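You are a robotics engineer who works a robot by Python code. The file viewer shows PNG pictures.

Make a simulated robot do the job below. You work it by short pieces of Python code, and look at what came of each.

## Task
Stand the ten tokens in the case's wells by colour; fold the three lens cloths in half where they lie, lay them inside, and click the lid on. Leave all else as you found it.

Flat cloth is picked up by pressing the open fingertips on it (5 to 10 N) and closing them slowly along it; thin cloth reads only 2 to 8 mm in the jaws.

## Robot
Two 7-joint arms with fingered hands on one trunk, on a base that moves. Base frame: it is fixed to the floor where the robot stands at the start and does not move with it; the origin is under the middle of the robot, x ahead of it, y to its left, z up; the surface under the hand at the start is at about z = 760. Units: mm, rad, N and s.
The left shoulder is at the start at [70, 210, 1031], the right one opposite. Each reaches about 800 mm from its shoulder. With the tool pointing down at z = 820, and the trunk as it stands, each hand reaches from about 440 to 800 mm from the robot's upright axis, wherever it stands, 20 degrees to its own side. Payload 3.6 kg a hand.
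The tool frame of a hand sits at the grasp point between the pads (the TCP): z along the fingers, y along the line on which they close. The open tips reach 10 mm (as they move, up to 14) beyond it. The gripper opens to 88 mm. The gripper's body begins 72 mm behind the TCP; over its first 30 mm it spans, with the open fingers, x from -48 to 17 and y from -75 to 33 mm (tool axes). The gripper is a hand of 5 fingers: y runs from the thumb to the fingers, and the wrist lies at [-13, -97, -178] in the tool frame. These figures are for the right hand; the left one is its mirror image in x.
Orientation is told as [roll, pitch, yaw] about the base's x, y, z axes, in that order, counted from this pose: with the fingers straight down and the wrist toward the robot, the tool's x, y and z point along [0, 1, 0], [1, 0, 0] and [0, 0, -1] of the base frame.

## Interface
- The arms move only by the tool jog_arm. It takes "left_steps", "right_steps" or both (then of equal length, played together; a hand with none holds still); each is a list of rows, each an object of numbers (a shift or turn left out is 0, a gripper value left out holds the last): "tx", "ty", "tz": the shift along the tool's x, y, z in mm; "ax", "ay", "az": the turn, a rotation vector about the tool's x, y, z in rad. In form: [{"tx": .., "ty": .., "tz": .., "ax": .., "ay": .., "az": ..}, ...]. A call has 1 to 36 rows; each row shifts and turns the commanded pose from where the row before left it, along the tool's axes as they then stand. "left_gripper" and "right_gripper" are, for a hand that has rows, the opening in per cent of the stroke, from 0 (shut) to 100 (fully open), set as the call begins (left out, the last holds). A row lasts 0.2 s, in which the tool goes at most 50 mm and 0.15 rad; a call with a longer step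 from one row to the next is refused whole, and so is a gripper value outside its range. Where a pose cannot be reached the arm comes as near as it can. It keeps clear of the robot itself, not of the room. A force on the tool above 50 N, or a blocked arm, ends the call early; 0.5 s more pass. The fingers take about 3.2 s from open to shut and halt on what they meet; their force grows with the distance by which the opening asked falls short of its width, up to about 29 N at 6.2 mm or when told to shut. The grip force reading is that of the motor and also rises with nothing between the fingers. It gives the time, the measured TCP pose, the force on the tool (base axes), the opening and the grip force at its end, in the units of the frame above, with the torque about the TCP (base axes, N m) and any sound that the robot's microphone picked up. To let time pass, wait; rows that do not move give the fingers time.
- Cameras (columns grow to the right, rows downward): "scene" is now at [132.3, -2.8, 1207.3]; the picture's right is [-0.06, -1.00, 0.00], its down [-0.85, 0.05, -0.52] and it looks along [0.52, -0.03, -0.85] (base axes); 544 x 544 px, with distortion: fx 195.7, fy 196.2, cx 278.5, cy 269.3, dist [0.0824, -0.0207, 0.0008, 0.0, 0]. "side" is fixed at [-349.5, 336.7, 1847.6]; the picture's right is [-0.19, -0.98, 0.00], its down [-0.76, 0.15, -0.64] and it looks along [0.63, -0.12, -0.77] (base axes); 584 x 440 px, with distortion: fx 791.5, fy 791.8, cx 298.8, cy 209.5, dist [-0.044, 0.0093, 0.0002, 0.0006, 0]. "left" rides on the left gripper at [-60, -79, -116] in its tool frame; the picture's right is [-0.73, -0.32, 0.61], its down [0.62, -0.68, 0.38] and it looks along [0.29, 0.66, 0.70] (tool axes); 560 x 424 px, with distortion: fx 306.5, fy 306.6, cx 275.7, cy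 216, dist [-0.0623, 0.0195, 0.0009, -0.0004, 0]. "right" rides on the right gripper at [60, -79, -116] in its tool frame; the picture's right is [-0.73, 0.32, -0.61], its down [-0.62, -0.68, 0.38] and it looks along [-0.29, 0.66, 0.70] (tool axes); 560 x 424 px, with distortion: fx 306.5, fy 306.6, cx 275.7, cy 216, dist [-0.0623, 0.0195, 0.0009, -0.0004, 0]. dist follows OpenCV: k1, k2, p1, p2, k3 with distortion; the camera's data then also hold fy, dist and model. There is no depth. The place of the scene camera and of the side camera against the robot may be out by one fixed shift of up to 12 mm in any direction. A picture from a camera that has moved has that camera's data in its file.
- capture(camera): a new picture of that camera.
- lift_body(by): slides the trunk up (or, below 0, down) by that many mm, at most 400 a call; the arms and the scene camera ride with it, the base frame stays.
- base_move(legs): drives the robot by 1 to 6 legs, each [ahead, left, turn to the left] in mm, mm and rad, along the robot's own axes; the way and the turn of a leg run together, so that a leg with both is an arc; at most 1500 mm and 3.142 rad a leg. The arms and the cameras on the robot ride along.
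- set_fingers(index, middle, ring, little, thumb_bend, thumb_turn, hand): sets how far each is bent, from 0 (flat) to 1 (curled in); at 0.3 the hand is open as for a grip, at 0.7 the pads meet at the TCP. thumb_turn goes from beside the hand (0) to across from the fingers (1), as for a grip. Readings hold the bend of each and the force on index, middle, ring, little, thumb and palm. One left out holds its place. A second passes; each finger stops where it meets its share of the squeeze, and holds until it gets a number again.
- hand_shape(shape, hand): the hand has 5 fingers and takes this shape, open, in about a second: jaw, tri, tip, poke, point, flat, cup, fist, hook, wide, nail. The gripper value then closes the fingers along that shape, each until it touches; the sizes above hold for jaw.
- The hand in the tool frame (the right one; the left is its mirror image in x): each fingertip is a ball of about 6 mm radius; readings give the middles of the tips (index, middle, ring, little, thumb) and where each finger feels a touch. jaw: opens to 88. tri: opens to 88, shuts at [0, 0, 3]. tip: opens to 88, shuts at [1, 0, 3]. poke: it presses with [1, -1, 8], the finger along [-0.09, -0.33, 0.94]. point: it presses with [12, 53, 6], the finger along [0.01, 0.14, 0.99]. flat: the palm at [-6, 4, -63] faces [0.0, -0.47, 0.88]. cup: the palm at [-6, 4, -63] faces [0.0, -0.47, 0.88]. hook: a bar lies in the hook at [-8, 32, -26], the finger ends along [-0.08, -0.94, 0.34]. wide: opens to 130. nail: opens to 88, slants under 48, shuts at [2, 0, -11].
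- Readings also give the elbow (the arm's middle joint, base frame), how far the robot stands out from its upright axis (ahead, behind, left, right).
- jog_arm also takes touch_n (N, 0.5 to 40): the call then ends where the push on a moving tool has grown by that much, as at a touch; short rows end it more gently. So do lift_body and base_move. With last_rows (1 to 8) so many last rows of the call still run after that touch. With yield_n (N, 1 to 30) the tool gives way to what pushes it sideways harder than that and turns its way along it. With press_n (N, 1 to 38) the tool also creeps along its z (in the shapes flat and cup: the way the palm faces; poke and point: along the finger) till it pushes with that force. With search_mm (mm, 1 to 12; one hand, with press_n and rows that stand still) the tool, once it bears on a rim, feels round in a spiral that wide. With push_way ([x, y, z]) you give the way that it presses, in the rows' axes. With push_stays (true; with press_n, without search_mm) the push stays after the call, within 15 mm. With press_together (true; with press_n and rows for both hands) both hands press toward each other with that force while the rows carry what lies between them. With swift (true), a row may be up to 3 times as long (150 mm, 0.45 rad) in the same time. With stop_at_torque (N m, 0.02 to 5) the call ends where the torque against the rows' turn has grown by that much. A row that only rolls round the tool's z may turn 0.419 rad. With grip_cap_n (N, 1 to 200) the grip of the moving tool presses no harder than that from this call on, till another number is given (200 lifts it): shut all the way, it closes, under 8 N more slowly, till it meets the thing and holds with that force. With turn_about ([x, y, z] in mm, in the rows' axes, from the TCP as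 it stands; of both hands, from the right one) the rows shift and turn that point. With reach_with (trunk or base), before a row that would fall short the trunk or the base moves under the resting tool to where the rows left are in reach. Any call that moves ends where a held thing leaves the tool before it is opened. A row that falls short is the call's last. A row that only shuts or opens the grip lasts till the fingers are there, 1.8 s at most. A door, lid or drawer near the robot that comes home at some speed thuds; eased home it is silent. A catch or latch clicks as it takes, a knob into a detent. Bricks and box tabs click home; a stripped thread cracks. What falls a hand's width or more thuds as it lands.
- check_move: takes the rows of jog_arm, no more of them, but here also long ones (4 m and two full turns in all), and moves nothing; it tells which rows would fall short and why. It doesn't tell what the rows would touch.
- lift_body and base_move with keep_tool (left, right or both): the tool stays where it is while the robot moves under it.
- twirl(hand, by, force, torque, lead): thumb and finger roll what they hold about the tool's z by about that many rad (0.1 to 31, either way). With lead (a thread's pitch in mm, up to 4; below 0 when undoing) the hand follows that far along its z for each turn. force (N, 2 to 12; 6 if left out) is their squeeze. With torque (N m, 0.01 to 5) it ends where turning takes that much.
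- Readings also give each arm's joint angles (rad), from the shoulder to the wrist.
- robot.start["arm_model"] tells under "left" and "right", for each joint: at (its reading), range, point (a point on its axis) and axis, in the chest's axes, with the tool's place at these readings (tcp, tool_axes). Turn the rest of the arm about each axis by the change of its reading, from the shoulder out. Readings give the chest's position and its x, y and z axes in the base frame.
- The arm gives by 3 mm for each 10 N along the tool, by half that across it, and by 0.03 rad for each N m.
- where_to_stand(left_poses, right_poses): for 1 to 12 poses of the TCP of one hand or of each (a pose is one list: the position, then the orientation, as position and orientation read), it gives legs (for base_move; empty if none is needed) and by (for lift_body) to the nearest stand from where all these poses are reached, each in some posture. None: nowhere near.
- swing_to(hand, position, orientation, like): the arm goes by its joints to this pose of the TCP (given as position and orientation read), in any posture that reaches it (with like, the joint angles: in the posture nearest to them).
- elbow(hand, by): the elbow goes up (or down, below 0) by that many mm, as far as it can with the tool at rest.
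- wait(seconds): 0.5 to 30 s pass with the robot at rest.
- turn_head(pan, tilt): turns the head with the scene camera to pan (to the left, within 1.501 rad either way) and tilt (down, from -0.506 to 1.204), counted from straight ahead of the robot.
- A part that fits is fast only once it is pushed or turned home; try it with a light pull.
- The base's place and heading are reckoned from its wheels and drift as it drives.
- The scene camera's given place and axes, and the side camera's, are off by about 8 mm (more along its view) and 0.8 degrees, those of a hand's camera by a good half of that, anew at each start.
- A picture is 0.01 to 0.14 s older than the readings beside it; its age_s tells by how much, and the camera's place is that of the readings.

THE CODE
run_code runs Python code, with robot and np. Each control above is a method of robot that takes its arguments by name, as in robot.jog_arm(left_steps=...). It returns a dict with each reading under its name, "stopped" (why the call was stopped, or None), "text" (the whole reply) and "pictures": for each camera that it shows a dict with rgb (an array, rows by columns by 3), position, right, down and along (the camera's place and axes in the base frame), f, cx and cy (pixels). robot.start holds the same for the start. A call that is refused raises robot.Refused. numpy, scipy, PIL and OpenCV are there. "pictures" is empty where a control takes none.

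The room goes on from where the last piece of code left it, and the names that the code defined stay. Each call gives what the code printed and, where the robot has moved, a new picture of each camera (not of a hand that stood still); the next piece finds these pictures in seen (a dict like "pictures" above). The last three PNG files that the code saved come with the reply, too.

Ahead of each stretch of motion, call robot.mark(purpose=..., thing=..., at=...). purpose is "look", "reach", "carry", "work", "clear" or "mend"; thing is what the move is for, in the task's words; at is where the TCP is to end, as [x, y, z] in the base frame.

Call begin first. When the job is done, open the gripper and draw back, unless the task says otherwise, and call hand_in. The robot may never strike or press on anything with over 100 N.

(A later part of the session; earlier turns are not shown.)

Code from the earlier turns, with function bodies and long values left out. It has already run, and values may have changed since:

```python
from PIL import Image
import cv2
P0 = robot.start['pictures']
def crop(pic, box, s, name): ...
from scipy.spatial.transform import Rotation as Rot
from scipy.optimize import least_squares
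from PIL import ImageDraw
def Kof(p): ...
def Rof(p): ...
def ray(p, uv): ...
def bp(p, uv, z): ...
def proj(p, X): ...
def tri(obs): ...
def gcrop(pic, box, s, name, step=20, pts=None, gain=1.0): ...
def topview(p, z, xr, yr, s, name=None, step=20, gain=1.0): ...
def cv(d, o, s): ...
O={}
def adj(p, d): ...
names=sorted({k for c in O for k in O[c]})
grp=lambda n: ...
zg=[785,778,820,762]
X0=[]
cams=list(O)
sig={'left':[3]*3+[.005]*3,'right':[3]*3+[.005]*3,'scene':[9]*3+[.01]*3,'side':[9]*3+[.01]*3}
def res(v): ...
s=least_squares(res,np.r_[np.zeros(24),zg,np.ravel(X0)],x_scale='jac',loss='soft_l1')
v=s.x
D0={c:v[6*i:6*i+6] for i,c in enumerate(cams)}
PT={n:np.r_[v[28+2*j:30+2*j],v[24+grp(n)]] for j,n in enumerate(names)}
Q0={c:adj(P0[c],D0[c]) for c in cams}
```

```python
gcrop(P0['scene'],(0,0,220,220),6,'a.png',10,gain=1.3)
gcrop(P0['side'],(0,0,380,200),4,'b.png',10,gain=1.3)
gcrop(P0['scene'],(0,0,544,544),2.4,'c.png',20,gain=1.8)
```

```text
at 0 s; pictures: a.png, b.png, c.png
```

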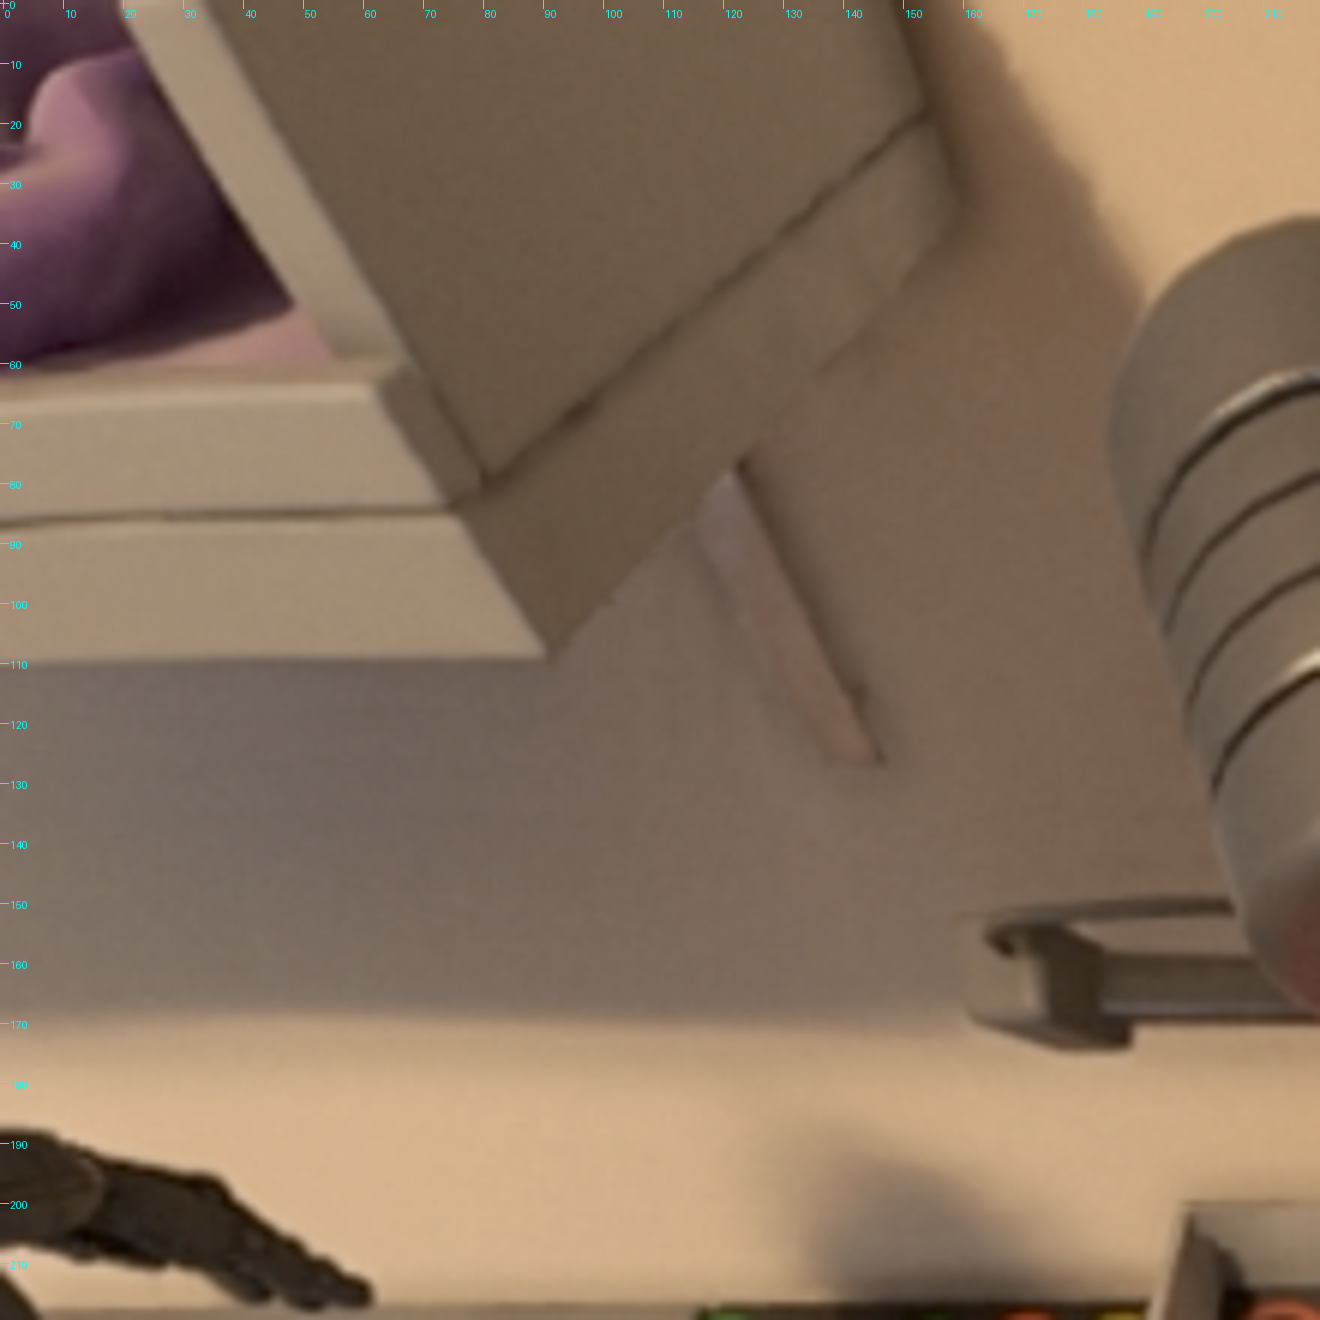

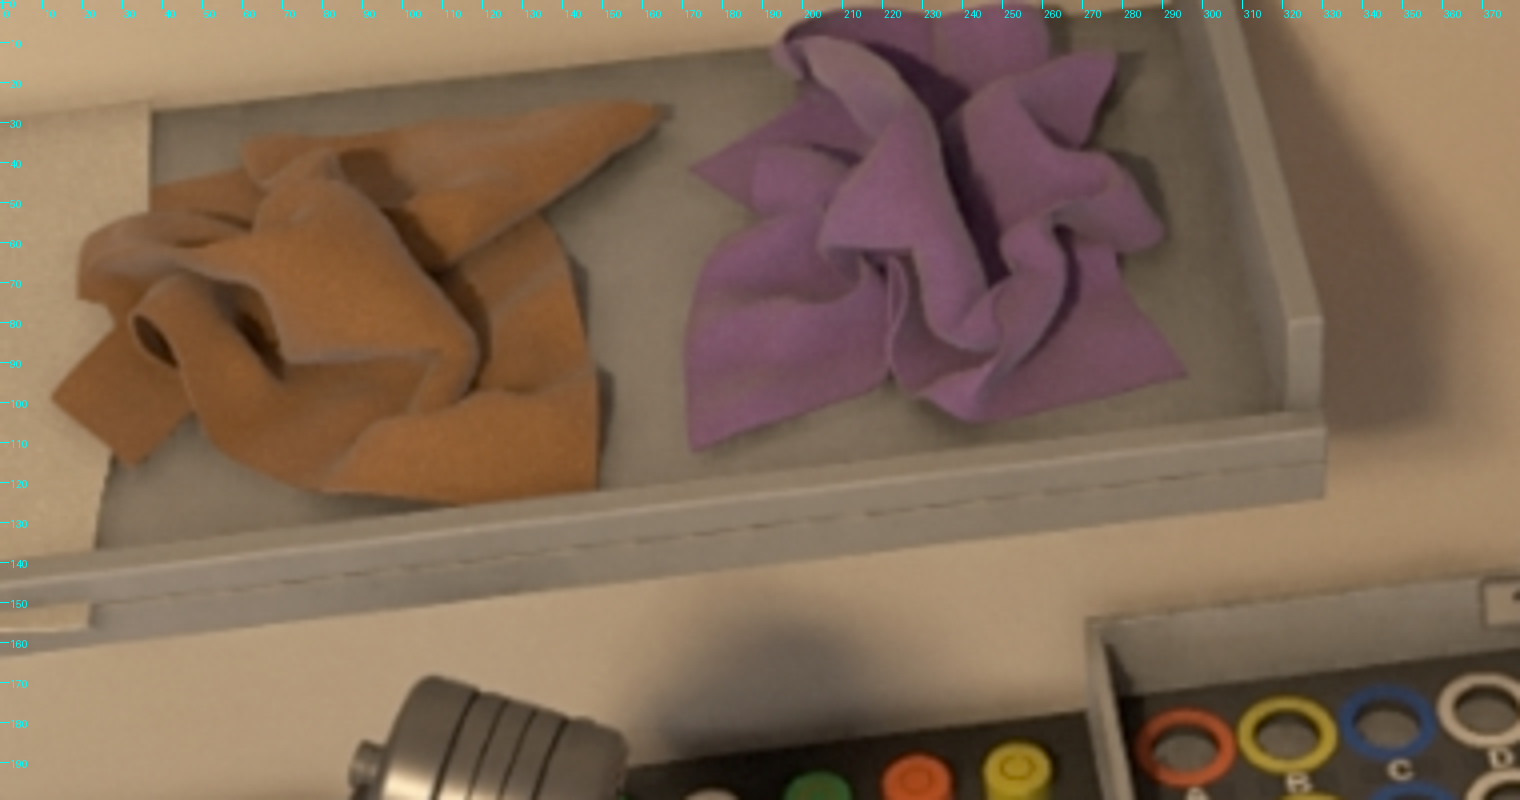

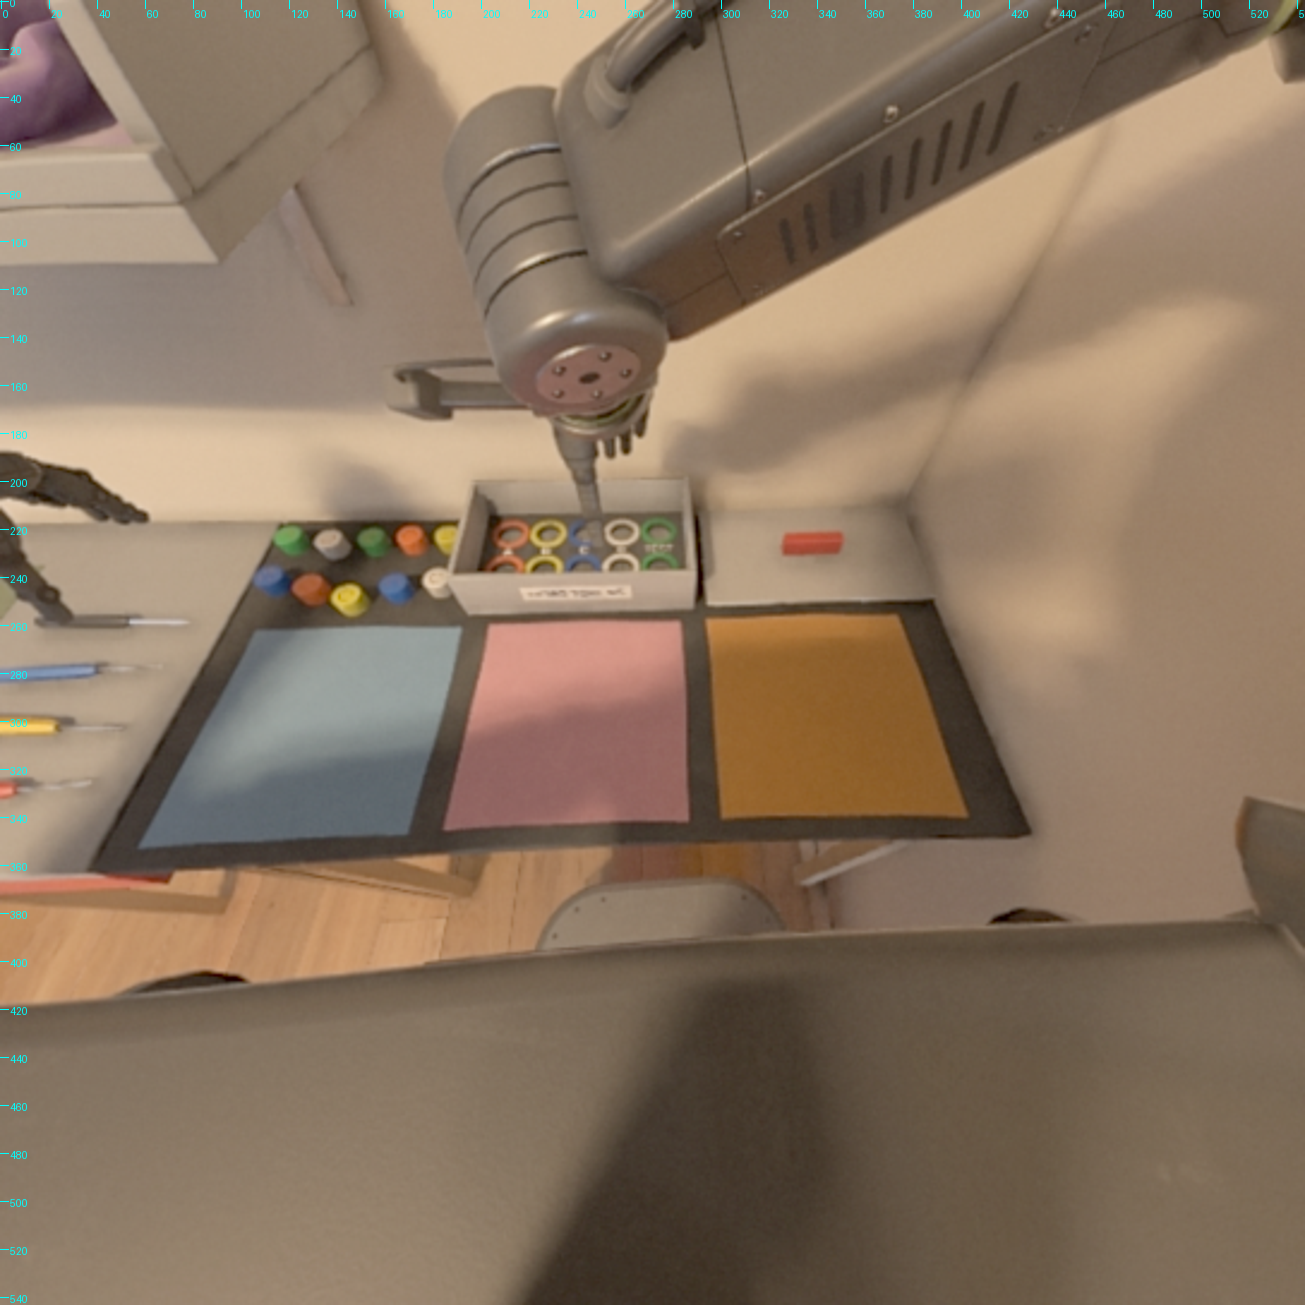

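```python
S,Sd=Q0['scene'],Q0['side']
print('shelf bottom front right',tri([(S,(552/6-.5,659/6-.5)),(Sd,(1325/4-.5,497/4-.5))]))
print('shelf lip top',tri([(S,(367/6-.5,385/6-.5)),(Sd,(1325/4-.5,425/4-.5))]))
def bpx(p,uv,x):
    o,d=ray(p,uv); return o+d*(x-o[0])/d[0]
print('shelf back', bpx(S,(160,35),605), 'bracket bottom', bpx(S,(146,127),607), bpx(S,(122,77),607))
for n,uv in dict(matNR=(429.5,347),lidFR=(389,249.5),lidFL=(293.5,252),matNL=(38,363),wallL=(116,216.5),wallM=(188,216),oNL=(299.7,340.7),oNR=(403,340),oFR=(373.6,255.3),pNR=(286.3,342),pNL=(184.5,345.5),bNR=(170,347.5),bNL=(57.5,352.5),corner=(377,210)).items():
    print(n,bp(S,uv,760))
print('wall corner up', bpx(S,(394,175),593), bpx(S,(458,60),593))
print('floor', bp(S,(345,385),0), bp(S,(280,366),250))
AM=robot.start['arm_model']
def fk(hand,q,chestp=None,chestR=None,full=False):
    m=AM[hand]; at=np.array(m['at']); pts=np.array(m['point']); ax=np.array(m['axis'])
    T=np.eye(4); P=[]; A=[]
    for i in range(7):
        a=ax[i]/np.linalg.norm(ax[i])
        P.append(T[:3,:3]@pts[i]+T[:3,3]); A.append(T[:3,:3]@a)
        R=Rot.from_rotvec(a*(q[i]-at[i])).as_matrix(); Ti=np.eye(4); Ti[:3,:3]=R; Ti[:3,3]=pts[i]-R@pts[i]
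        T=T@Ti
    p=T[:3,:3]@np.array(m['tcp'])+T[:3,3]; R=T[:3,:3]@np.array(m['tool_axes']).T
    if chestp is not None:
        C=np.eye(3) if chestR is None else chestR
        p=C@p+chestp; R=C@R; P=[C@x+chestp for x in P]; A=[C@x for x in A]
    return (p,R,np.array(P),np.array(A)) if full else (p,R)
R0=np.array([[0,1,0],[1,0,0],[0,0,-1.]]).T
def Rrpy(o): return Rot.from_euler('xyz',o).as_matrix()@R0
def rpy(R): return Rot.from_matrix(R@R0.T).as_euler('xyz')
st=robot.start
for h in ['left','right']:
    p,R,P,A=fk(h,st[h+'_joint angles'],np.array(st['chest position']),np.array(st['chest axes']).T,True)
    print(h,p,st[h+'_position'],rpy(R).round(3)); print(P); print('in tool',(P[4:]-p)@R)
```

```text
shelf bottom front right (array([ 367.4,  154.6, 1120.5]), [1.1, 1.1])
shelf lip top (array([ 368.3,  155.5, 1151.4]), [1.3, 1.3])
shelf back [ 605.   142.4 1122.7] bracket bottom [ 607.   232.6 1002.4] [ 607.   229.6 1075.7]
matNR [ 186.4 -324.6  760. ]
lidFR [ 440.4 -335.9  760. ]
lidFL [451.7 -69.7 760. ]
matNL [215.2 465.  760. ]
wallL [621.2 460.6 760. ]
wallM [613.8 248.5 760. ]
oNL [212.3 -57.  760. ]
oNR [ 202.2 -277.1  760. ]
oFR [ 424.1 -288.3  760. ]
pNR [211.5 -27.5 760. ]
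pNL [221.8 189.7 760. ]
bNR [220.6 218.8 760. ]
bNL [232.  437.9 760. ]
corner [ 597.  -353.3  760. ]
wall corner up [ 593.  -342.9  881. ] [ 593.  -344.6 1087.8]
floor [ 135.9 -349.8    0. ] [217.1 -16.1 250. ]
left [411.4 410.  919.5] [413.2, 411.6, 918.2] [ 0.  0. -0.]
[[  70.   142.3 1030.7]
 [  70.   210.3 1030.7]
 [  56.8  300.8 1020.7]
 [  53.1  517.  1005.9]
 [ 145.   504.7 1036.7]
 [ 314.7  422.6 1097.4]
 [ 347.8  422.7 1053.4]]
in tool [[  94.4 -266.7 -116.9]
 [  12.6  -96.9 -177.9]
 [  12.7  -63.8 -133.9]]
right [440.4  25.  951.1] [441.8, 26.4, 949.7] [ 0. -0. -0.]
[[  70.  -142.4 1030.8]
 [  70.  -210.3 1030.7]
 [ 132.9 -231.1 1094.6]
 [ 292.6 -254.1 1239.3]
 [ 324.8 -165.3 1215. ]
 [ 343.2   12.1 1128.8]
 [ 376.4   12.2 1084.9]]
in tool [[-189.7 -114.7 -264.6]
 [ -12.6  -96.9 -177.9]
 [ -12.6  -63.8 -133.9]]
at 0 s; pictures: none, as the robot has not moved
```

```python
def planeview(p, org, ex, ey, ur, vr, s, name=None, step=10, gain=1.0, pts=None):
    us = ur[0]+(np.arange(int((ur[1]-ur[0])*s))+.5)/s
    vs = vr[0]+(np.arange(int((vr[1]-vr[0])*s))+.5)/s
    U,V=np.meshgrid(us,vs)
    P3=np.array(org)+U.reshape(-1,1)*np.array(ex)+V.reshape(-1,1)*np.array(ey)
    uv=proj(p,P3); c=(P3-np.array(p['position']))@Rof(p)
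    uv[(c[:,2]<1)|(np.hypot(c[:,0],c[:,1])>1.9*c[:,2])]=-10
    uv=uv.reshape(U.shape+(2,)).astype(np.float32)
    a=cv2.remap(p['rgb'],uv[...,0],uv[...,1],cv2.INTER_CUBIC)
    a=np.clip(255*(a/255.)**(1/gain),0,255).astype(np.uint8)
    im=Image.fromarray(a); d=ImageDraw.Draw(im)
    if step:
        for u in range(-(-int(ur[0])//step)*step,int(ur[1]),step):
            X=(u-ur[0])*s; d.text((X-6,2),str(u),fill=(0,255,255))
            for w in range(-(-int(vr[0])//step)*step,int(vr[1]),step):
                Y=(w-vr[0])*s; d.point([(X,Y),(X+1,Y),(X-1,Y),(X,Y+1),(X,Y-1)],fill=(0,255,255))
        for w in range(-(-int(vr[0])//step)*step,int(vr[1]),step): d.text((2,(w-vr[0])*s-5),str(w),fill=(0,255,255))
    if pts is not None:
        for q in pts:
            X=(q[0]-ur[0])*s;Y=(q[1]-vr[0])*s;r=q[2]*s; d.ellipse([X-r,Y-r,X+r,Y+r],outline=(255,0,255))
    if name: im.save(name)
    return im
pR=np.array(st['right_position']); RR=Rrpy(st['right_orientation'])
pL=np.array(st['left_position']); RL=Rrpy(st['left_orientation'])
tipsR=np.array(st['right_fingertips'])@RR.T+pR; tipsL=np.array(st['left_fingertips'])@RL.T+pL
a=gcrop(P0['right'],(180,120,440,424),3,None,pts=proj(P0['right'],tipsR),gain=1.8)
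b=gcrop(P0['left'],(110,120,370,424),3,None,pts=proj(P0['left'],tipsL),gain=1.8)
im=Image.new('RGB',(a.width*2,a.height)); im.paste(a,(0,0)); im.paste(b,(a.width,0)); im.save('a.png')
planeview(P0['right'],pR+RR[:,0]*7,RR[:,1],RR[:,2],(-80,80),(-110,20),7,'b.png',gain=1.8,pts=[(49,2.2,6)])
planeview(Q0['scene'],pL+RL[:,0]*-7,RL[:,1],RL[:,2],(-80,80),(-110,20),7,'c.png',gain=1.8,pts=[(49,2.2,6)])
```

```text
at 0 s; pictures: a.png, b.png, c.png
```

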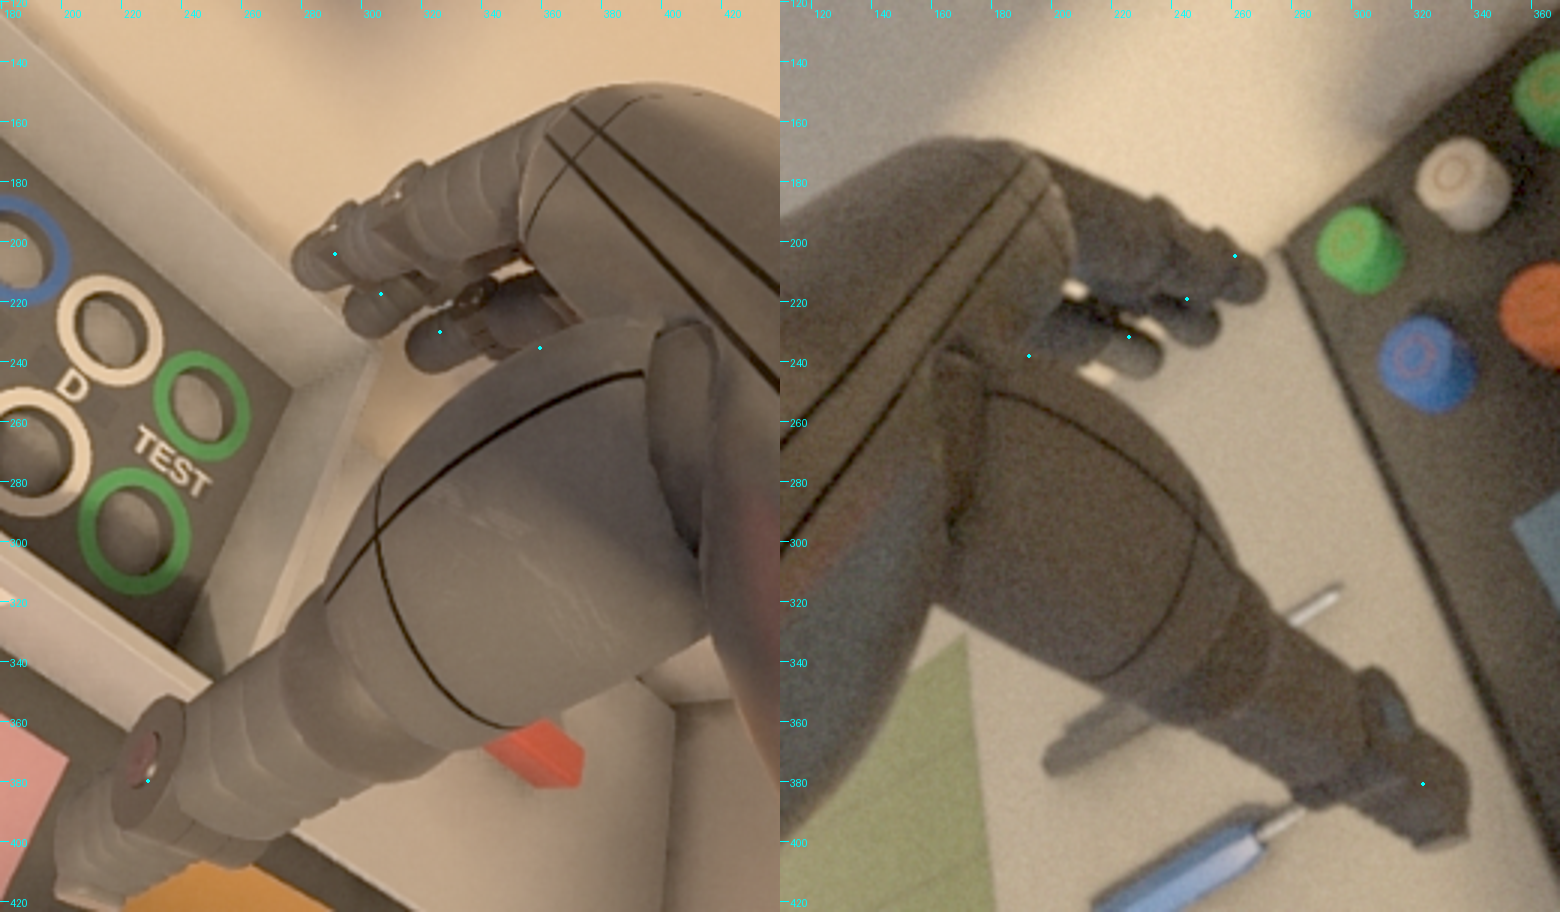

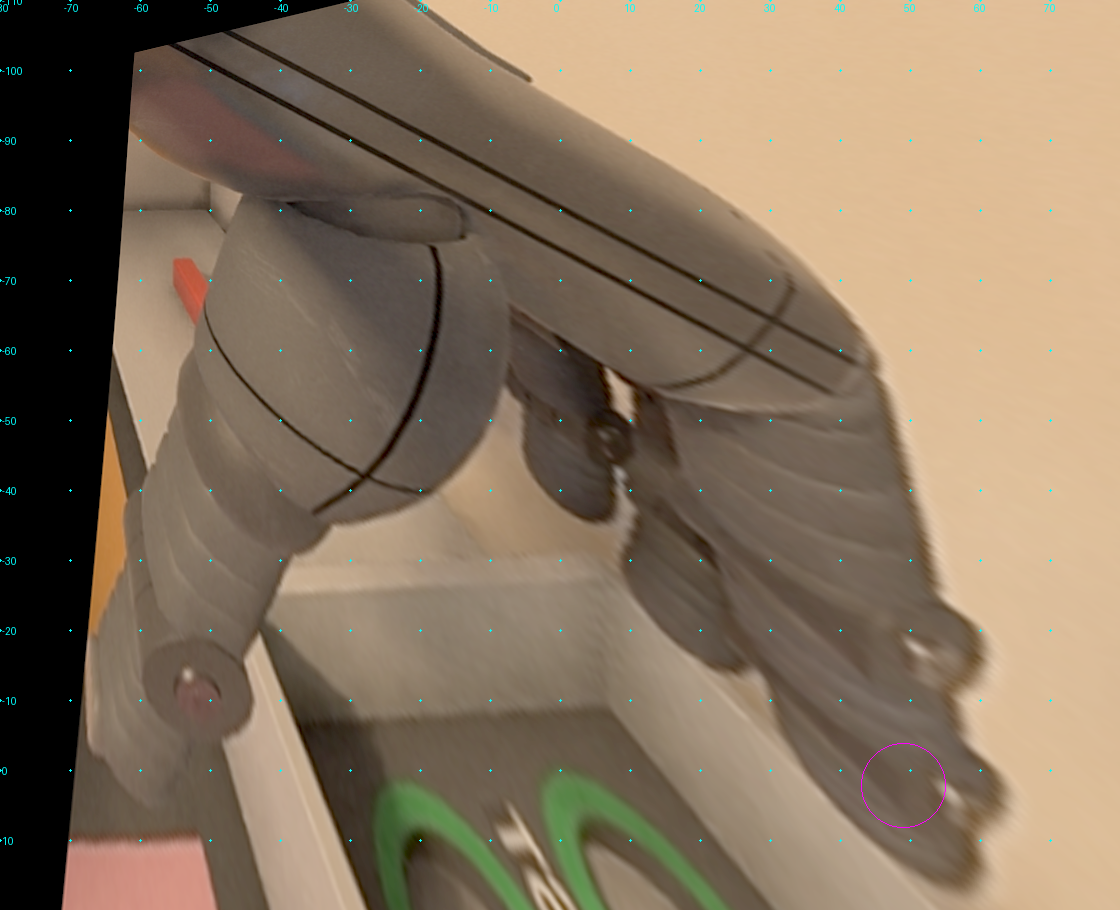

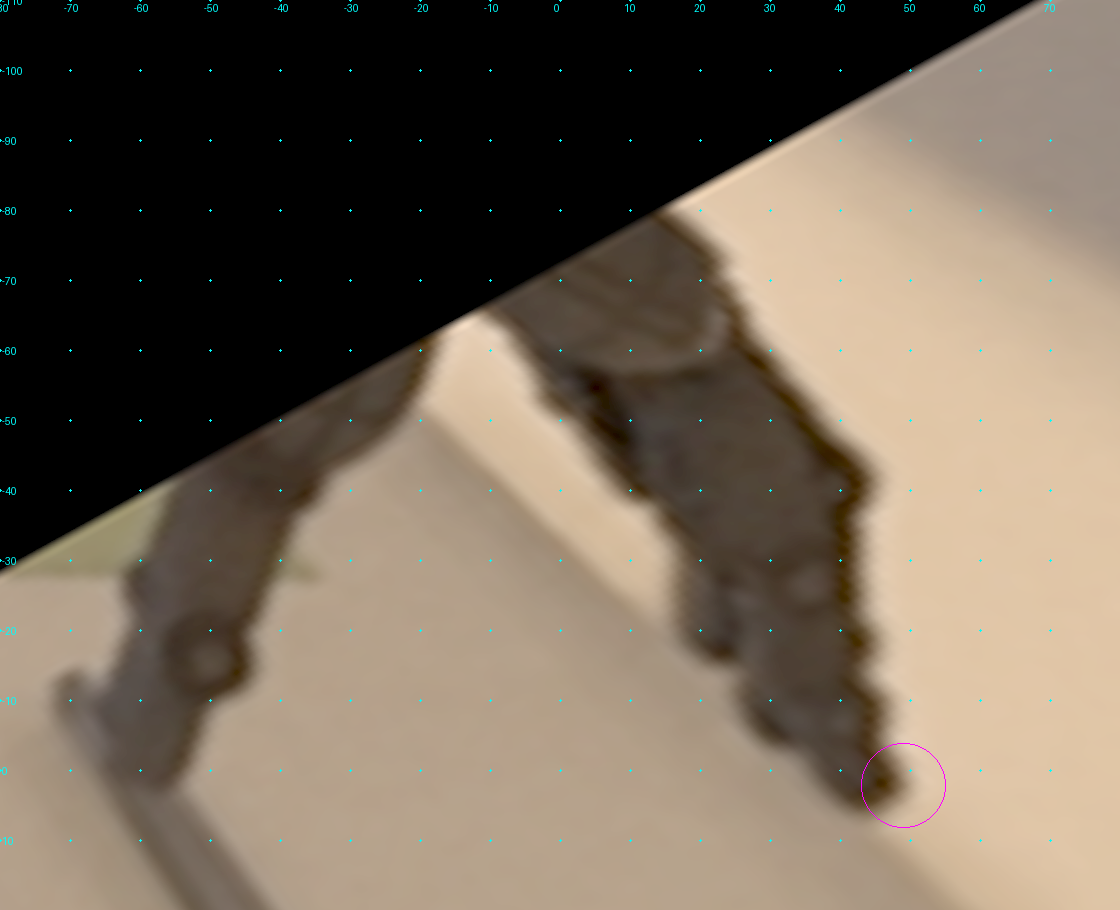

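```python
def ik(hand,p,R,q0,chestp,chestR=None,wq=0.05,elb=None,we=0.0):
    rg=np.array(AM[hand]['range']); q0=np.clip(q0,rg[:,0]+1e-3,rg[:,1]-1e-3)
    def r(q):
        pp,RR_,P,A=fk(hand,q,chestp,chestR,True)
        e=[(pp-p)/2,Rot.from_matrix(RR_@R.T).as_rotvec()*100,(q-q0)*wq*10]
        if elb is not None: e.append((P[3]-elb)*we)
        return np.concatenate(e)
    s=least_squares(r,q0,bounds=(rg[:,0],rg[:,1]))
    pp,RR_,P,A=fk(hand,s.x,chestp,chestR,True)
    return s.x,np.linalg.norm(pp-p),np.linalg.norm(Rot.from_matrix(RR_@R.T).as_rotvec()),P
def rows_between(p0,R0_,p1,R1,n):
    rows=[]; dv=Rot.from_matrix(R0_.T@R1).as_rotvec()/n; R=R0_.copy()
    for i in range(n):
        t=R.T@((p1-p0)/n); rows.append(dict(tx=t[0],ty=t[1],tz=t[2],ax=dv[0],ay=dv[1],az=dv[2])); R=R@Rot.from_rotvec(dv).as_matrix()
    return [{k:float(v) for k,v in r.items()} for r in rows]
def chk(hand,poses,r=None):
    r=r or LAST; p=np.array(r[hand+'_position']); R=Rrpy(r[hand+'_orientation']); rows=[]
    for q in poses:
        p1=np.array(q[:3],float); R1=Rrpy(q[3:]); rows+=rows_between(p,R,p1,R1,1); p,R=p1,R1
    return robot.check_move(**{hand+'_steps':rows})['text']
LAST=robot.start
print(chk('left',[[479,333,800,0,0,0],[479,333,778,0,0,0],[479,333,860,0,0,0],[563,117,860,0,0,0],[563,117,785,0,0,0],[563,117,860,0,0,0],[574,424,860,0,0,0],[574,424,778,0,0,0],[574,424,860,0,0,0],[559,-21,860,0,0,0],[559,-21,785,0,0,0]]))
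print(chk('right',[[330,-150,950,0,0,0]]))
print(chk('right',[[380,-170,930,0,0,0.7]]))
Lp=[[250,410,768,0,0,-.3],[430,405,775,0,0,-.3],[235,-85,768,0,0,-.5],[410,-90,775,0,0,-.5],[530,145,800,0,0,-.3],[530,145,900,0,0,-.3]]
Rp=[[245,245,768,0,0,.5],[425,235,775,0,0,.5],[225,-250,768,0,0,0],[405,-260,775,0,0,0],[530,0,800,0,0,.3],[525,-203,780,0,0,0],[525,-203,880,0,0,0]]
print(robot.where_to_stand(left_poses=Lp,right_poses=Rp))
```

```text
left hand would fall short: row 5, 6, 10, 11 (row 5: joint 1, 2 at its end (1 is at the shoulder); short by 44.0 mm and 0.0 rad; the last pose is in reach with the trunk moved by 50.0 mm; with reach_with the robot looks for a place from which the rows are in reach)
left fingertips at the last pose, as now bent (base frame): [[607.0, -27.0, 783.0], [608.0, -13.0, 782.0], [608.0, 1.0, 785.0], [606.0, 14.0, 801.0], [508.0, -22.0, 784.0]]
right hand would fall short: row 1 (row 1: joint 4 at its end (1 is at the shoulder); short by 63.0 mm and 0.0 rad; the last pose is in reach with the trunk moved by -100.0 mm; with reach_with the robot looks for a place from which the rows are in reach)
right fingertips at the last pose, as now bent (base frame): [[378.0, -146.0, 948.0], [379.0, -160.0, 947.0], [379.0, -174.0, 950.0], [377.0, -187.0, 966.0], [279.0, -151.0, 949.0]]
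every row is in reach
right fingertips at the last pose, as now bent (base frame): [[413.0, -136.0, 928.0], [423.0, -146.0, 927.0], [432.0, -156.0, 930.0], [439.0, -168.0, 946.0], [341.0, -203.0, 929.0]]
{'stopped': None, 'text': 'legs: [[75.0, 75.0, 0.0]]\nby: 200.0', 'legs': [[75.0, 75.0, 0.0]], 'by': 200.0, 'pictures': {}}
at 0 s; pictures: scene, side
```

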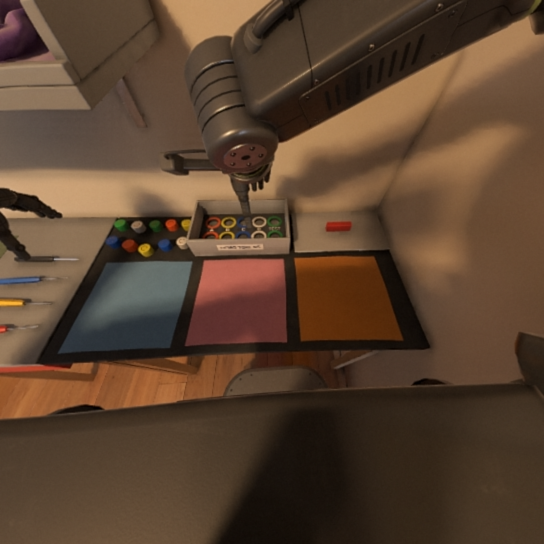

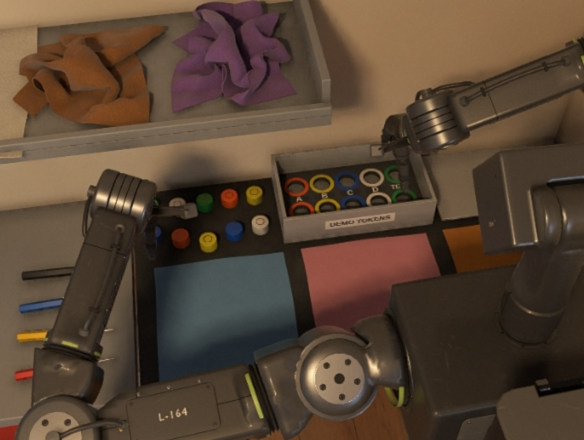

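```python
def chest(b,h):  # b=(x,y,heading)
    C=Rot.from_euler('z',b[2]).as_matrix()
    return np.array([b[0],b[1],1030.6+h])+C@np.array([5.2,-.4,0]),C
WT={'left':np.array([12.6,-96.9,-177.9]),'right':np.array([-12.6,-96.9,-177.9])}
def swivels(hand,pose,b,h,angs=range(-20,200,10)):
    cp,C=chest(b,h); p=np.array(pose[:3],float); R=Rrpy(pose[3:]); sg=1 if hand=='left' else -1
    Sx=cp+C@np.array(AM[hand]['point'][1]); W=p+R@WT[hand]; d=np.linalg.norm(W-Sx); a,bb=307.6,292.6
    if d>a+bb-2: return d,[]
    u=(W-Sx)/d; l=(a*a-bb*bb+d*d)/(2*d); r=np.sqrt(a*a-l*l)
    dn=np.array([0,0,-1.]); dn-=u*(u@dn); dn/=np.linalg.norm(dn); out=np.cross(u,dn)*sg
    rg=np.array(AM[hand]['range']); res_=[]; q=np.array([.3,.5,0.,1.3,0,-.8,0])
    for an in angs:
        E=Sx+u*l+r*(np.cos(np.radians(an))*dn+np.sin(np.radians(an))*out)
        best=None
        for q0 in [q,np.array([.3,.5,.5*sg,1.3,0,-.8,0]),np.array([1.,1.,-1,1.5,1.3,-1,1]),np.array([2.3,.3,-2,2,1.5,-1.1,1.7]),np.array([0,1.,1,1.5,1.3,-1,0])]:
            qq,ep,er,P=ik(hand,p,R,q0,cp,C,wq=.001,elb=E,we=.1)
            if ep<1 and er<.01 and np.linalg.norm(P[3]-E)<8: best=(an,qq,P[3]); q=qq; break
        if best: res_.append(best)
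    return d,res_
import time
t=time.time()
for pose in [[563,117,785,0,0,0]]:
    for h in [0,150]:
        d,rs=swivels('left',pose,(-3,2,0),h,range(0,130,20))
        print(pose,h,round(d))
        for an,q,E in rs: print('  ',an,np.array2string(q,precision=2),E)
for pose in [[330,-150,950,0,0,0],[400,-170,900,0,0,0.3]]:
    for h in [0,150,250]:
        d,rs=swivels('right',pose,(-3,75,0),h,range(0,200,30))
        print(pose,h,round(d))
        for an,q,E in rs: print('  ',an,np.array2string(q,precision=2),E)
print(time.time()-t)
```

```text
[563, 117, 785, 0, 0, 0] 0 410
   80 [ 1.26  0.68 -1.39  1.84  0.74 -1.35  1.19] [316.  380.9 957.6]
   100 [ 1.6   0.67 -1.83  1.84  0.88 -1.14  1.39] [ 328.5  378.3 1032.8]
   120 [ 1.9   0.55 -2.22  1.84  0.98 -0.91  1.59] [ 335.   350.4 1103.4]
[563, 117, 785, 0, 0, 0] 150 459
   0 [ 0.29 -0.06 -0.19  1.6  -0.13 -1.26  0.2 ] [186.7 186.6 896.9]
   20 [ 0.37  0.17 -0.45  1.6   0.03 -1.28  0.47] [205.3 250.3 907.2]
   40 [ 0.51  0.37 -0.74  1.6   0.19 -1.25  0.73] [232.6 304.2 936.8]
   60 [ 0.72  0.52 -1.08  1.6   0.34 -1.18  1.  ] [265.2 341.7 982.1]
   80 [ 1.    0.59 -1.48  1.6   0.46 -1.08  1.26] [ 299.3  358.2 1037.7]
   100 [ 1.29  0.57 -1.89  1.6   0.56 -0.95  1.52] [ 330.6  351.8 1096.8]
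   120 [ 1.53  0.45 -2.26  1.6   0.63 -0.81  1.79] [ 355.4  323.3 1152.4]
[330, -150, 950, 0, 0, 0] 0 191
[330, -150, 950, 0, 0, 0] 150 173
[330, -150, 950, 0, 0, 0] 250 225
[400, -170, 900, 0, 0, 0.3] 0 256
   90 [ 2.21  1.45 -2.04  2.46  1.31 -1.14  0.78] [ 128.7 -438.7 1057.6]
   120 [-0.1   2.13  0.09  2.46  1.37 -0.65  0.93] [ 115.5 -396.7 1190.9]
[400, -170, 900, 0, 0, 0.3] 150 272
   60 [-0.05  0.96 -0.13  2.4   0.73 -1.31  0.45] [  90.  -385.4  998.9]
   90 [ 0.57  1.39 -0.94  2.4   0.73 -0.98  0.85] [ 127.9 -434.5 1122.7]
[400, -170, 900, 0, 0, 0.3] 250 323
   30 [-0.24  0.4   0.04  2.2   0.48 -1.29 -0.09] [  33.2 -258.2  999.6]
   60 [-0.18  0.86 -0.25  2.2   0.53 -1.05  0.37] [  61.7 -363.7 1071.7]
   90 [ 0.35  1.24 -0.98  2.2   0.43 -0.83  0.89] [ 127.7 -419.2 1170.2]
   120 [ 1.65  1.15 -2.47  2.2   0.16 -0.68  1.56] [ 213.5 -409.9 1268.7]
7.169969081878662
at 0 s; pictures: none, as the robot has not moved
```

```python
def geo(hand,pose,b,h,an):
    cp,C=chest(b,h); p=np.array(pose[:3],float); R=Rrpy(pose[3:]); sg=1 if hand=='left' else -1
    Sx=cp+C@np.array(AM[hand]['point'][1]); W=p+R@WT[hand]; d=np.linalg.norm(W-Sx); a,bb=307.6,292.6
    if d>595: return None
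    u=(W-Sx)/d; l=(a*a-bb*bb+d*d)/(2*d); r=np.sqrt(a*a-l*l)
    dn=np.array([0,0,-1.]); dn-=u*(u@dn); dn/=np.linalg.norm(dn); out=np.cross(u,dn)*sg
    E=Sx+u*l+r*(np.cos(np.radians(an))*dn+np.sin(np.radians(an))*out)
    f=(W-E)/bb; ax=R@np.array([0,.6,.8])
    return Sx,E,W,d,np.arccos(f@ax)
def shelfclear(E,W):
    P=E+np.linspace(0,1,30)[:,None]*(W-E)
    dx=np.maximum(367+.035*(P[:,1]-155)-P[:,0],0); dy=np.maximum(142-P[:,1],0); dz=np.maximum(np.maximum(1120-P[:,2],P[:,2]-1200),0)
    return np.sqrt(dx**2+dy**2+dz**2).min()
for b,h in [((0,60,0),100),((0,60,0),200),((-50,60,0),100),((-50,60,0),150),((-50,60,0),200)]:
    print(b,h)
    for pose in [[479,333,860,0,0,0],[574,424,778,0,0,0],[574,424,860,0,0,0],[567,239,860,0,0,0],[505,165,860,0,0,0],[559,-21,785,0,0,0]]:
        s_=''
        for an in [20,40,60,80,100]:
            g=geo('left',pose,b,h,an)
            s_+= ' | --' if g is None else ' | %3d j6 %.2f Ez %4d cl %3d'%(an,g[4],g[1][2],shelfclear(g[1],g[2]))
        print('  ',pose[:3],None if g is None else round(g[3]),s_)
```

```text
(0, 60, 0) 100
   [479, 333, 860] 332  |  20 j6 1.60 Ez  855 cl  82 |  40 j6 1.48 Ez  897 cl  82 |  60 j6 1.31 Ez  960 cl  82 |  80 j6 1.11 Ez 1039 cl  82 | 100 j6 0.90 Ez 1122 cl  72
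   [574, 424, 778] 471  |  20 j6 1.21 Ez  878 cl 164 |  40 j6 1.09 Ez  907 cl 164 |  60 j6 0.95 Ez  953 cl 164 |  80 j6 0.78 Ez 1010 cl 141 | 100 j6 0.59 Ez 1069 cl 109
   [574, 424, 860] 447  |  20 j6 1.43 Ez  898 cl  82 |  40 j6 1.30 Ez  932 cl  82 |  60 j6 1.13 Ez  984 cl  82 |  80 j6 0.94 Ez 1048 cl  78 | 100 j6 0.72 Ez 1116 cl  50
   [567, 239, 860] 408  |  20 j6 1.52 Ez  880 cl  82 |  40 j6 1.45 Ez  918 cl  82 |  60 j6 1.32 Ez  974 cl  82 |  80 j6 1.16 Ez 1044 cl  78 | 100 j6 0.96 Ez 1119 cl  33
   [505, 165, 860] 359  |  20 j6 1.66 Ez  863 cl  82 |  40 j6 1.61 Ez  903 cl  82 |  60 j6 1.50 Ez  965 cl  82 |  80 j6 1.35 Ez 1041 cl  80 | 100 j6 1.16 Ez 1121 cl  34
   [559, -21, 785] 506  |  20 j6 1.33 Ez  901 cl 193 |  40 j6 1.34 Ez  927 cl 177 |  60 j6 1.29 Ez  968 cl 153 |  80 j6 1.20 Ez 1017 cl 102 | 100 j6 1.08 Ez 1070 cl  49
(0, 60, 0) 200
   [479, 333, 860] 373  |  20 j6 1.27 Ez  939 cl  82 |  40 j6 1.18 Ez  974 cl  82 |  60 j6 1.06 Ez 1027 cl  82 |  80 j6 0.92 Ez 1093 cl  77 | 100 j6 0.78 Ez 1163 cl  63
   [574, 424, 778] 517  |  20 j6 0.90 Ez  967 cl 159 |  40 j6 0.81 Ez  990 cl 151 |  60 j6 0.69 Ez 1024 cl 136 |  80 j6 0.56 Ez 1066 cl 113 | 100 j6 0.41 Ez 1111 cl  84
   [574, 424, 860] 478  |  20 j6 1.15 Ez  975 cl  82 |  40 j6 1.04 Ez 1003 cl  82 |  60 j6 0.90 Ez 1047 cl  78 |  80 j6 0.74 Ez 1101 cl  57 | 100 j6 0.56 Ez 1159 cl  30
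   [567, 239, 860] 442  |  20 j6 1.23 Ez  958 cl  82 |  40 j6 1.17 Ez  990 cl  82 |  60 j6 1.09 Ez 1038 cl  81 |  80 j6 0.97 Ez 1098 cl  50 | 100 j6 0.83 Ez 1161 cl   9
   [505, 165, 860] 397  |  20 j6 1.34 Ez  944 cl  82 |  40 j6 1.32 Ez  978 cl  82 |  60 j6 1.26 Ez 1030 cl  82 |  80 j6 1.16 Ez 1094 cl  58 | 100 j6 1.04 Ez 1163 cl  15
   [559, -21, 785] 548  |  20 j6 1.03 Ez  992 cl 145 |  40 j6 1.05 Ez 1010 cl 127 |  60 j6 1.02 Ez 1039 cl  98 |  80 j6 0.97 Ez 1074 cl  57 | 100 j6 0.89 Ez 1111 cl  18
(-50, 60, 0) 100
   [479, 333, 860] 379  |  20 j6 1.54 Ez  869 cl  82 |  40 j6 1.43 Ez  908 cl  82 |  60 j6 1.27 Ez  968 cl  82 |  80 j6 1.07 Ez 1042 cl  81 | 100 j6 0.86 Ez 1120 cl  73
   [574, 424, 778] 515  |  20 j6 1.11 Ez  904 cl 164 |  40 j6 1.02 Ez  929 cl 164 |  60 j6 0.89 Ez  968 cl 159 |  80 j6 0.74 Ez 1015 cl 139 | 100 j6 0.57 Ez 1065 cl 113
   [574, 424, 860] 493  |  20 j6 1.33 Ez  924 cl  82 |  40 j6 1.22 Ez  954 cl  82 |  60 j6 1.07 Ez  998 cl  82 |  80 j6 0.90 Ez 1053 cl  76 | 100 j6 0.71 Ez 1111 cl  53
   [567, 239, 860] 457  |  20 j6 1.43 Ez  903 cl  82 |  40 j6 1.35 Ez  936 cl  82 |  60 j6 1.24 Ez  987 cl  82 |  80 j6 1.08 Ez 1049 cl  76 | 100 j6 0.90 Ez 1115 cl  41
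   [505, 165, 860] 406  |  20 j6 1.57 Ez  880 cl  82 |  40 j6 1.52 Ez  917 cl  82 |  60 j6 1.41 Ez  974 cl  82 |  80 j6 1.26 Ez 1044 cl  80 | 100 j6 1.07 Ez 1119 cl  48
   [559, -21, 785] 545  |  20 j6 1.19 Ez  932 cl 181 |  40 j6 1.19 Ez  953 cl 165 |  60 j6 1.15 Ez  984 cl 143 |  80 j6 1.07 Ez 1023 cl 111 | 100 j6 0.96 Ez 1065 cl  72
(-50, 60, 0) 150
   [479, 333, 860] 394  |  20 j6 1.39 Ez  907 cl  82 |  40 j6 1.29 Ez  943 cl  82 |  60 j6 1.15 Ez 1000 cl  82 |  80 j6 0.98 Ez 1068 cl  80 | 100 j6 0.80 Ez 1141 cl  69
   [574, 424, 778] 534  |  20 j6 0.97 Ez  948 cl 164 |  40 j6 0.88 Ez  969 cl 159 |  60 j6 0.77 Ez 1002 cl 145 |  80 j6 0.63 Ez 1043 cl 126 | 100 j6 0.48 Ez 1086 cl 101
   [574, 424, 860] 505  |  20 j6 1.20 Ez  960 cl  82 |  40 j6 1.10 Ez  987 cl  82 |  60 j6 0.96 Ez 1029 cl  82 |  80 j6 0.80 Ez 1080 cl  66 | 100 j6 0.63 Ez 1134 cl  43
   [567, 239, 860] 470  |  20 j6 1.29 Ez  939 cl  82 |  40 j6 1.23 Ez  970 cl  82 |  60 j6 1.13 Ez 1017 cl  82 |  80 j6 0.99 Ez 1075 cl  64 | 100 j6 0.83 Ez 1137 cl  30
   [505, 165, 860] 421  |  20 j6 1.42 Ez  916 cl  82 |  40 j6 1.38 Ez  951 cl  82 |  60 j6 1.30 Ez 1005 cl  82 |  80 j6 1.17 Ez 1070 cl  71 | 100 j6 1.01 Ez 1140 cl  39
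   [559, -21, 785] 563  |  20 j6 1.04 Ez  978 cl 157 |  40 j6 1.04 Ez  995 cl 141 |  60 j6 1.01 Ez 1020 cl 120 |  80 j6 0.95 Ez 1052 cl  93 | 100 j6 0.87 Ez 1085 cl  63
(-50, 60, 0) 200
   [479, 333, 860] 415  |  20 j6 1.24 Ez  949 cl  82 |  40 j6 1.15 Ez  982 cl  82 |  60 j6 1.02 Ez 1033 cl  82 |  80 j6 0.88 Ez 1096 cl  77 | 100 j6 0.73 Ez 1162 cl  65
   [574, 424, 778] 557  |  20 j6 0.80 Ez  998 cl 147 |  40 j6 0.73 Ez 1015 cl 140 |  60 j6 0.63 Ez 1040 cl 127 |  80 j6 0.52 Ez 1072 cl 110 | 100 j6 0.39 Ez 1106 cl  89
   [574, 424, 860] 521  |  20 j6 1.06 Ez 1001 cl  82 |  40 j6 0.97 Ez 1025 cl  82 |  60 j6 0.85 Ez 1062 cl  73 |  80 j6 0.70 Ez 1107 cl  55 | 100 j6 0.54 Ez 1155 cl  34
   [567, 239, 860] 487  |  20 j6 1.15 Ez  979 cl  82 |  40 j6 1.09 Ez 1007 cl  82 |  60 j6 1.01 Ez 1050 cl  76 |  80 j6 0.89 Ez 1102 cl  51 | 100 j6 0.75 Ez 1158 cl  19
   [505, 165, 860] 440  |  20 j6 1.27 Ez  957 cl  82 |  40 j6 1.25 Ez  989 cl  82 |  60 j6 1.18 Ez 1038 cl  81 |  80 j6 1.07 Ez 1098 cl  62 | 100 j6 0.94 Ez 1161 cl  31
   [559, -21, 785] 584  |  20 j6 0.85 Ez 1035 cl 126 |  40 j6 0.85 Ez 1046 cl 112 |  60 j6 0.83 Ez 1062 cl  96 |  80 j6 0.79 Ez 1082 cl  78 | 100 j6 0.74 Ez 1104 cl  61
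at 0 s; pictures: none, as the robot has not moved
```

```python
CAMT={'right':(np.array([60,-79,-116.]),np.array([[-.73,.32,-.61],[-.62,-.68,.38],[-.29,.66,.70]]).T),'left':(np.array([-60,-79,-116.]),np.array([[-.73,-.32,.61],[.62,-.68,.38],[.29,.66,.70]]).T)}
for h in ['left','right']:
    p=np.array(st[h+'_position']);R=Rrpy(st[h+'_orientation'])
    CAMT[h]=(R.T@(P0[h]['position']-p),R.T@Rof(P0[h])); print(h,CAMT[h][0],np.array2string(CAMT[h][1].T,precision=4))
def simcam(hand,pose):
    p=np.array(pose[:3],float);R=Rrpy(pose[3:]); q=dict(P0[hand]); q['position']=p+R@CAMT[hand][0]; q['right'],q['down'],q['along']=(R@CAMT[hand][1]).T; return q
b=(0,62,0);h=200
for pose in [[420,-140,880,0,-.2,.5],[430,-150,870,0,-.3,.6],[430,-130,850,0,-.2,.5],[450,-150,860,0,-.2,.6],[420,-120,840,0,-.2,.4]]:
    c=simcam('right',pose)
    print(pose,'cam',c['position'],proj(c,[PT['Wr1'],PT['Wg1'],PT['Wr2'],PT['Wg2']]).ravel())
    d,rs=swivels('right',pose,b,h,[0,15,30,45])
    for an,q,E in rs: print('  ',an,np.array2string(q,precision=2),E)
print('present right, after lift')
d,rs=swivels('right',[442,86,950,0,0,0],b,h,range(0,200,20))
for an,q,E in rs: print('  ',an,np.array2string(q,precision=2),E)
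print('present left, after lift')
d,rs=swivels('left',[413,472,918,0,0,0],b,h,range(0,120,20))
for an,q,E in rs: print('  ',an,np.array2string(q,precision=2),E)
```

```text
left [ -60.4  -77.7 -116.4] [[-0.7248 -0.3228  0.6087]
 [ 0.6244 -0.6812  0.3823]
 [ 0.2912  0.6571  0.6952]]
right [  59.8  -78.7 -116.3] [[-0.7268  0.3222 -0.6066]
 [-0.6229 -0.6813  0.3845]
 [-0.2894  0.6573  0.6959]]
[420, -140, 880, 0, -0.2, 0.5] cam [ 303.4 -135.5  978.4] [145.1  50.2 219.3 171.9  97.3  37.3 178.1 176.6]
   0 [-0.17 -0.04  0.26  2.23  0.55 -1.4  -0.66] [  50.2 -144.2  923.4]
   15 [-0.21  0.18  0.13  2.23  0.61 -1.27 -0.46] [  38.5 -209.5  930.2]
   30 [-0.23  0.41  0.01  2.23  0.64 -1.13 -0.25] [  38.  -273.2  950.2]
   45 [-0.22  0.64 -0.12  2.23  0.63 -0.99 -0.03] [  48.8 -330.8  982. ]
[430, -150, 870, 0, -0.3, 0.6] cam [ 305.8 -162.4  957.9] [150.2  69.5 215.4 182.9 105.2  52.7 173.1 181.5]
   0 [-0.15 -0.05  0.36  2.13  0.75 -1.37 -0.88] [  56.2 -143.9  923. ]
   15 [-0.21  0.16  0.22  2.13  0.82 -1.21 -0.7 ] [  38.7 -205.7  929.4]
   30 [-0.25  0.38  0.1   2.13  0.86 -1.04 -0.53] [  32.6 -267.   948.3]
   45 [-0.25  0.61 -0.03  2.13  0.87 -0.86 -0.34] [  38.2 -323.8  978.4]
[430, -130, 850, 0, -0.2, 0.5] cam [ 313.4 -125.5  948.4] [153.   33.5 234.3 163.4 102.1  16.8 191.5 167.1]
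   0 [-0.18 -0.04  0.21  2.13  0.53 -1.29 -0.68] [  46.8 -144.6  923.6]
   15 [-0.21  0.19  0.07  2.13  0.58 -1.16 -0.47] [  38.8 -208.4  929.9]
   30 [-0.21  0.41 -0.06  2.13  0.6  -1.03 -0.25] [  42.4 -270.3  948.4]
   45 [-0.18  0.63 -0.21  2.13  0.58 -0.9  -0.02] [  57.2 -325.8  977.8]
[450, -150, 860, 0, -0.2, 0.6] cam [ 333.5 -157.2  958.4] [154.   38.6 219.4 163.3 103.8  19.6 171.5 161.7]
   0 [-0.06 -0.02  0.29  2.05  0.63 -1.41 -0.8 ] [  83.8 -153.5  922.7]
   15 [-0.11  0.2   0.15  2.05  0.72 -1.27 -0.62] [  70.4 -214.4  929.2]
   30 [-0.13  0.42  0.01  2.05  0.78 -1.11 -0.44] [  67.4 -274.   948.4]
   45 [-0.11  0.63 -0.14  2.05  0.81 -0.95 -0.26] [  74.8 -328.2  979. ]
[420, -120, 840, 0, -0.2, 0.4] cam [ 304.4 -103.9  938.4] [140.8  19.1 238.  154.7  87.1   3.2 198.4 162.2]
   0 [-0.26 -0.03  0.13  2.17  0.43 -1.17 -0.55] [  23.  -143.4  926.7]
   15 [-0.27  0.19  0.    2.17  0.44 -1.07 -0.31] [  20.1 -208.3  932.7]
   30 [-0.26  0.42 -0.14  2.17  0.42 -0.97 -0.06] [  29.4 -270.5  950.3]
   45 [-0.2   0.64 -0.3   2.17  0.37 -0.88  0.21] [  50.3 -325.7  978.3]
present right, after lift
   120 [ 1.81  0.14 -2.15  2.02  0.9  -1.24  2.12] [ 375.1 -168.5 1289.8]
   140 [ 2.04 -0.04 -2.36  2.02  0.99 -1.    2.32] [ 355.  -116.3 1350.5]
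   160 [ 2.23 -0.27 -2.52  2.02  1.03 -0.74  2.53] [ 318.5  -53.7 1390.1]
present left, after lift
   40 [-0.22  0.6   0.46  2.09  0.75 -1.38 -0.03] [ 46.3 455.3 986.3]
   60 [-0.38  0.87  0.38  2.09  0.84 -1.16  0.19] [  29.   512.6 1046.1]
   80 [-0.58  1.15  0.36  2.09  0.89 -0.93  0.42] [  32.8  554.6 1119.4]
   100 [-1.09  1.41  0.67  2.09  0.87 -0.69  0.69] [  57.3  576.2 1197.5]
at 0 s; pictures: none, as the robot has not moved
```

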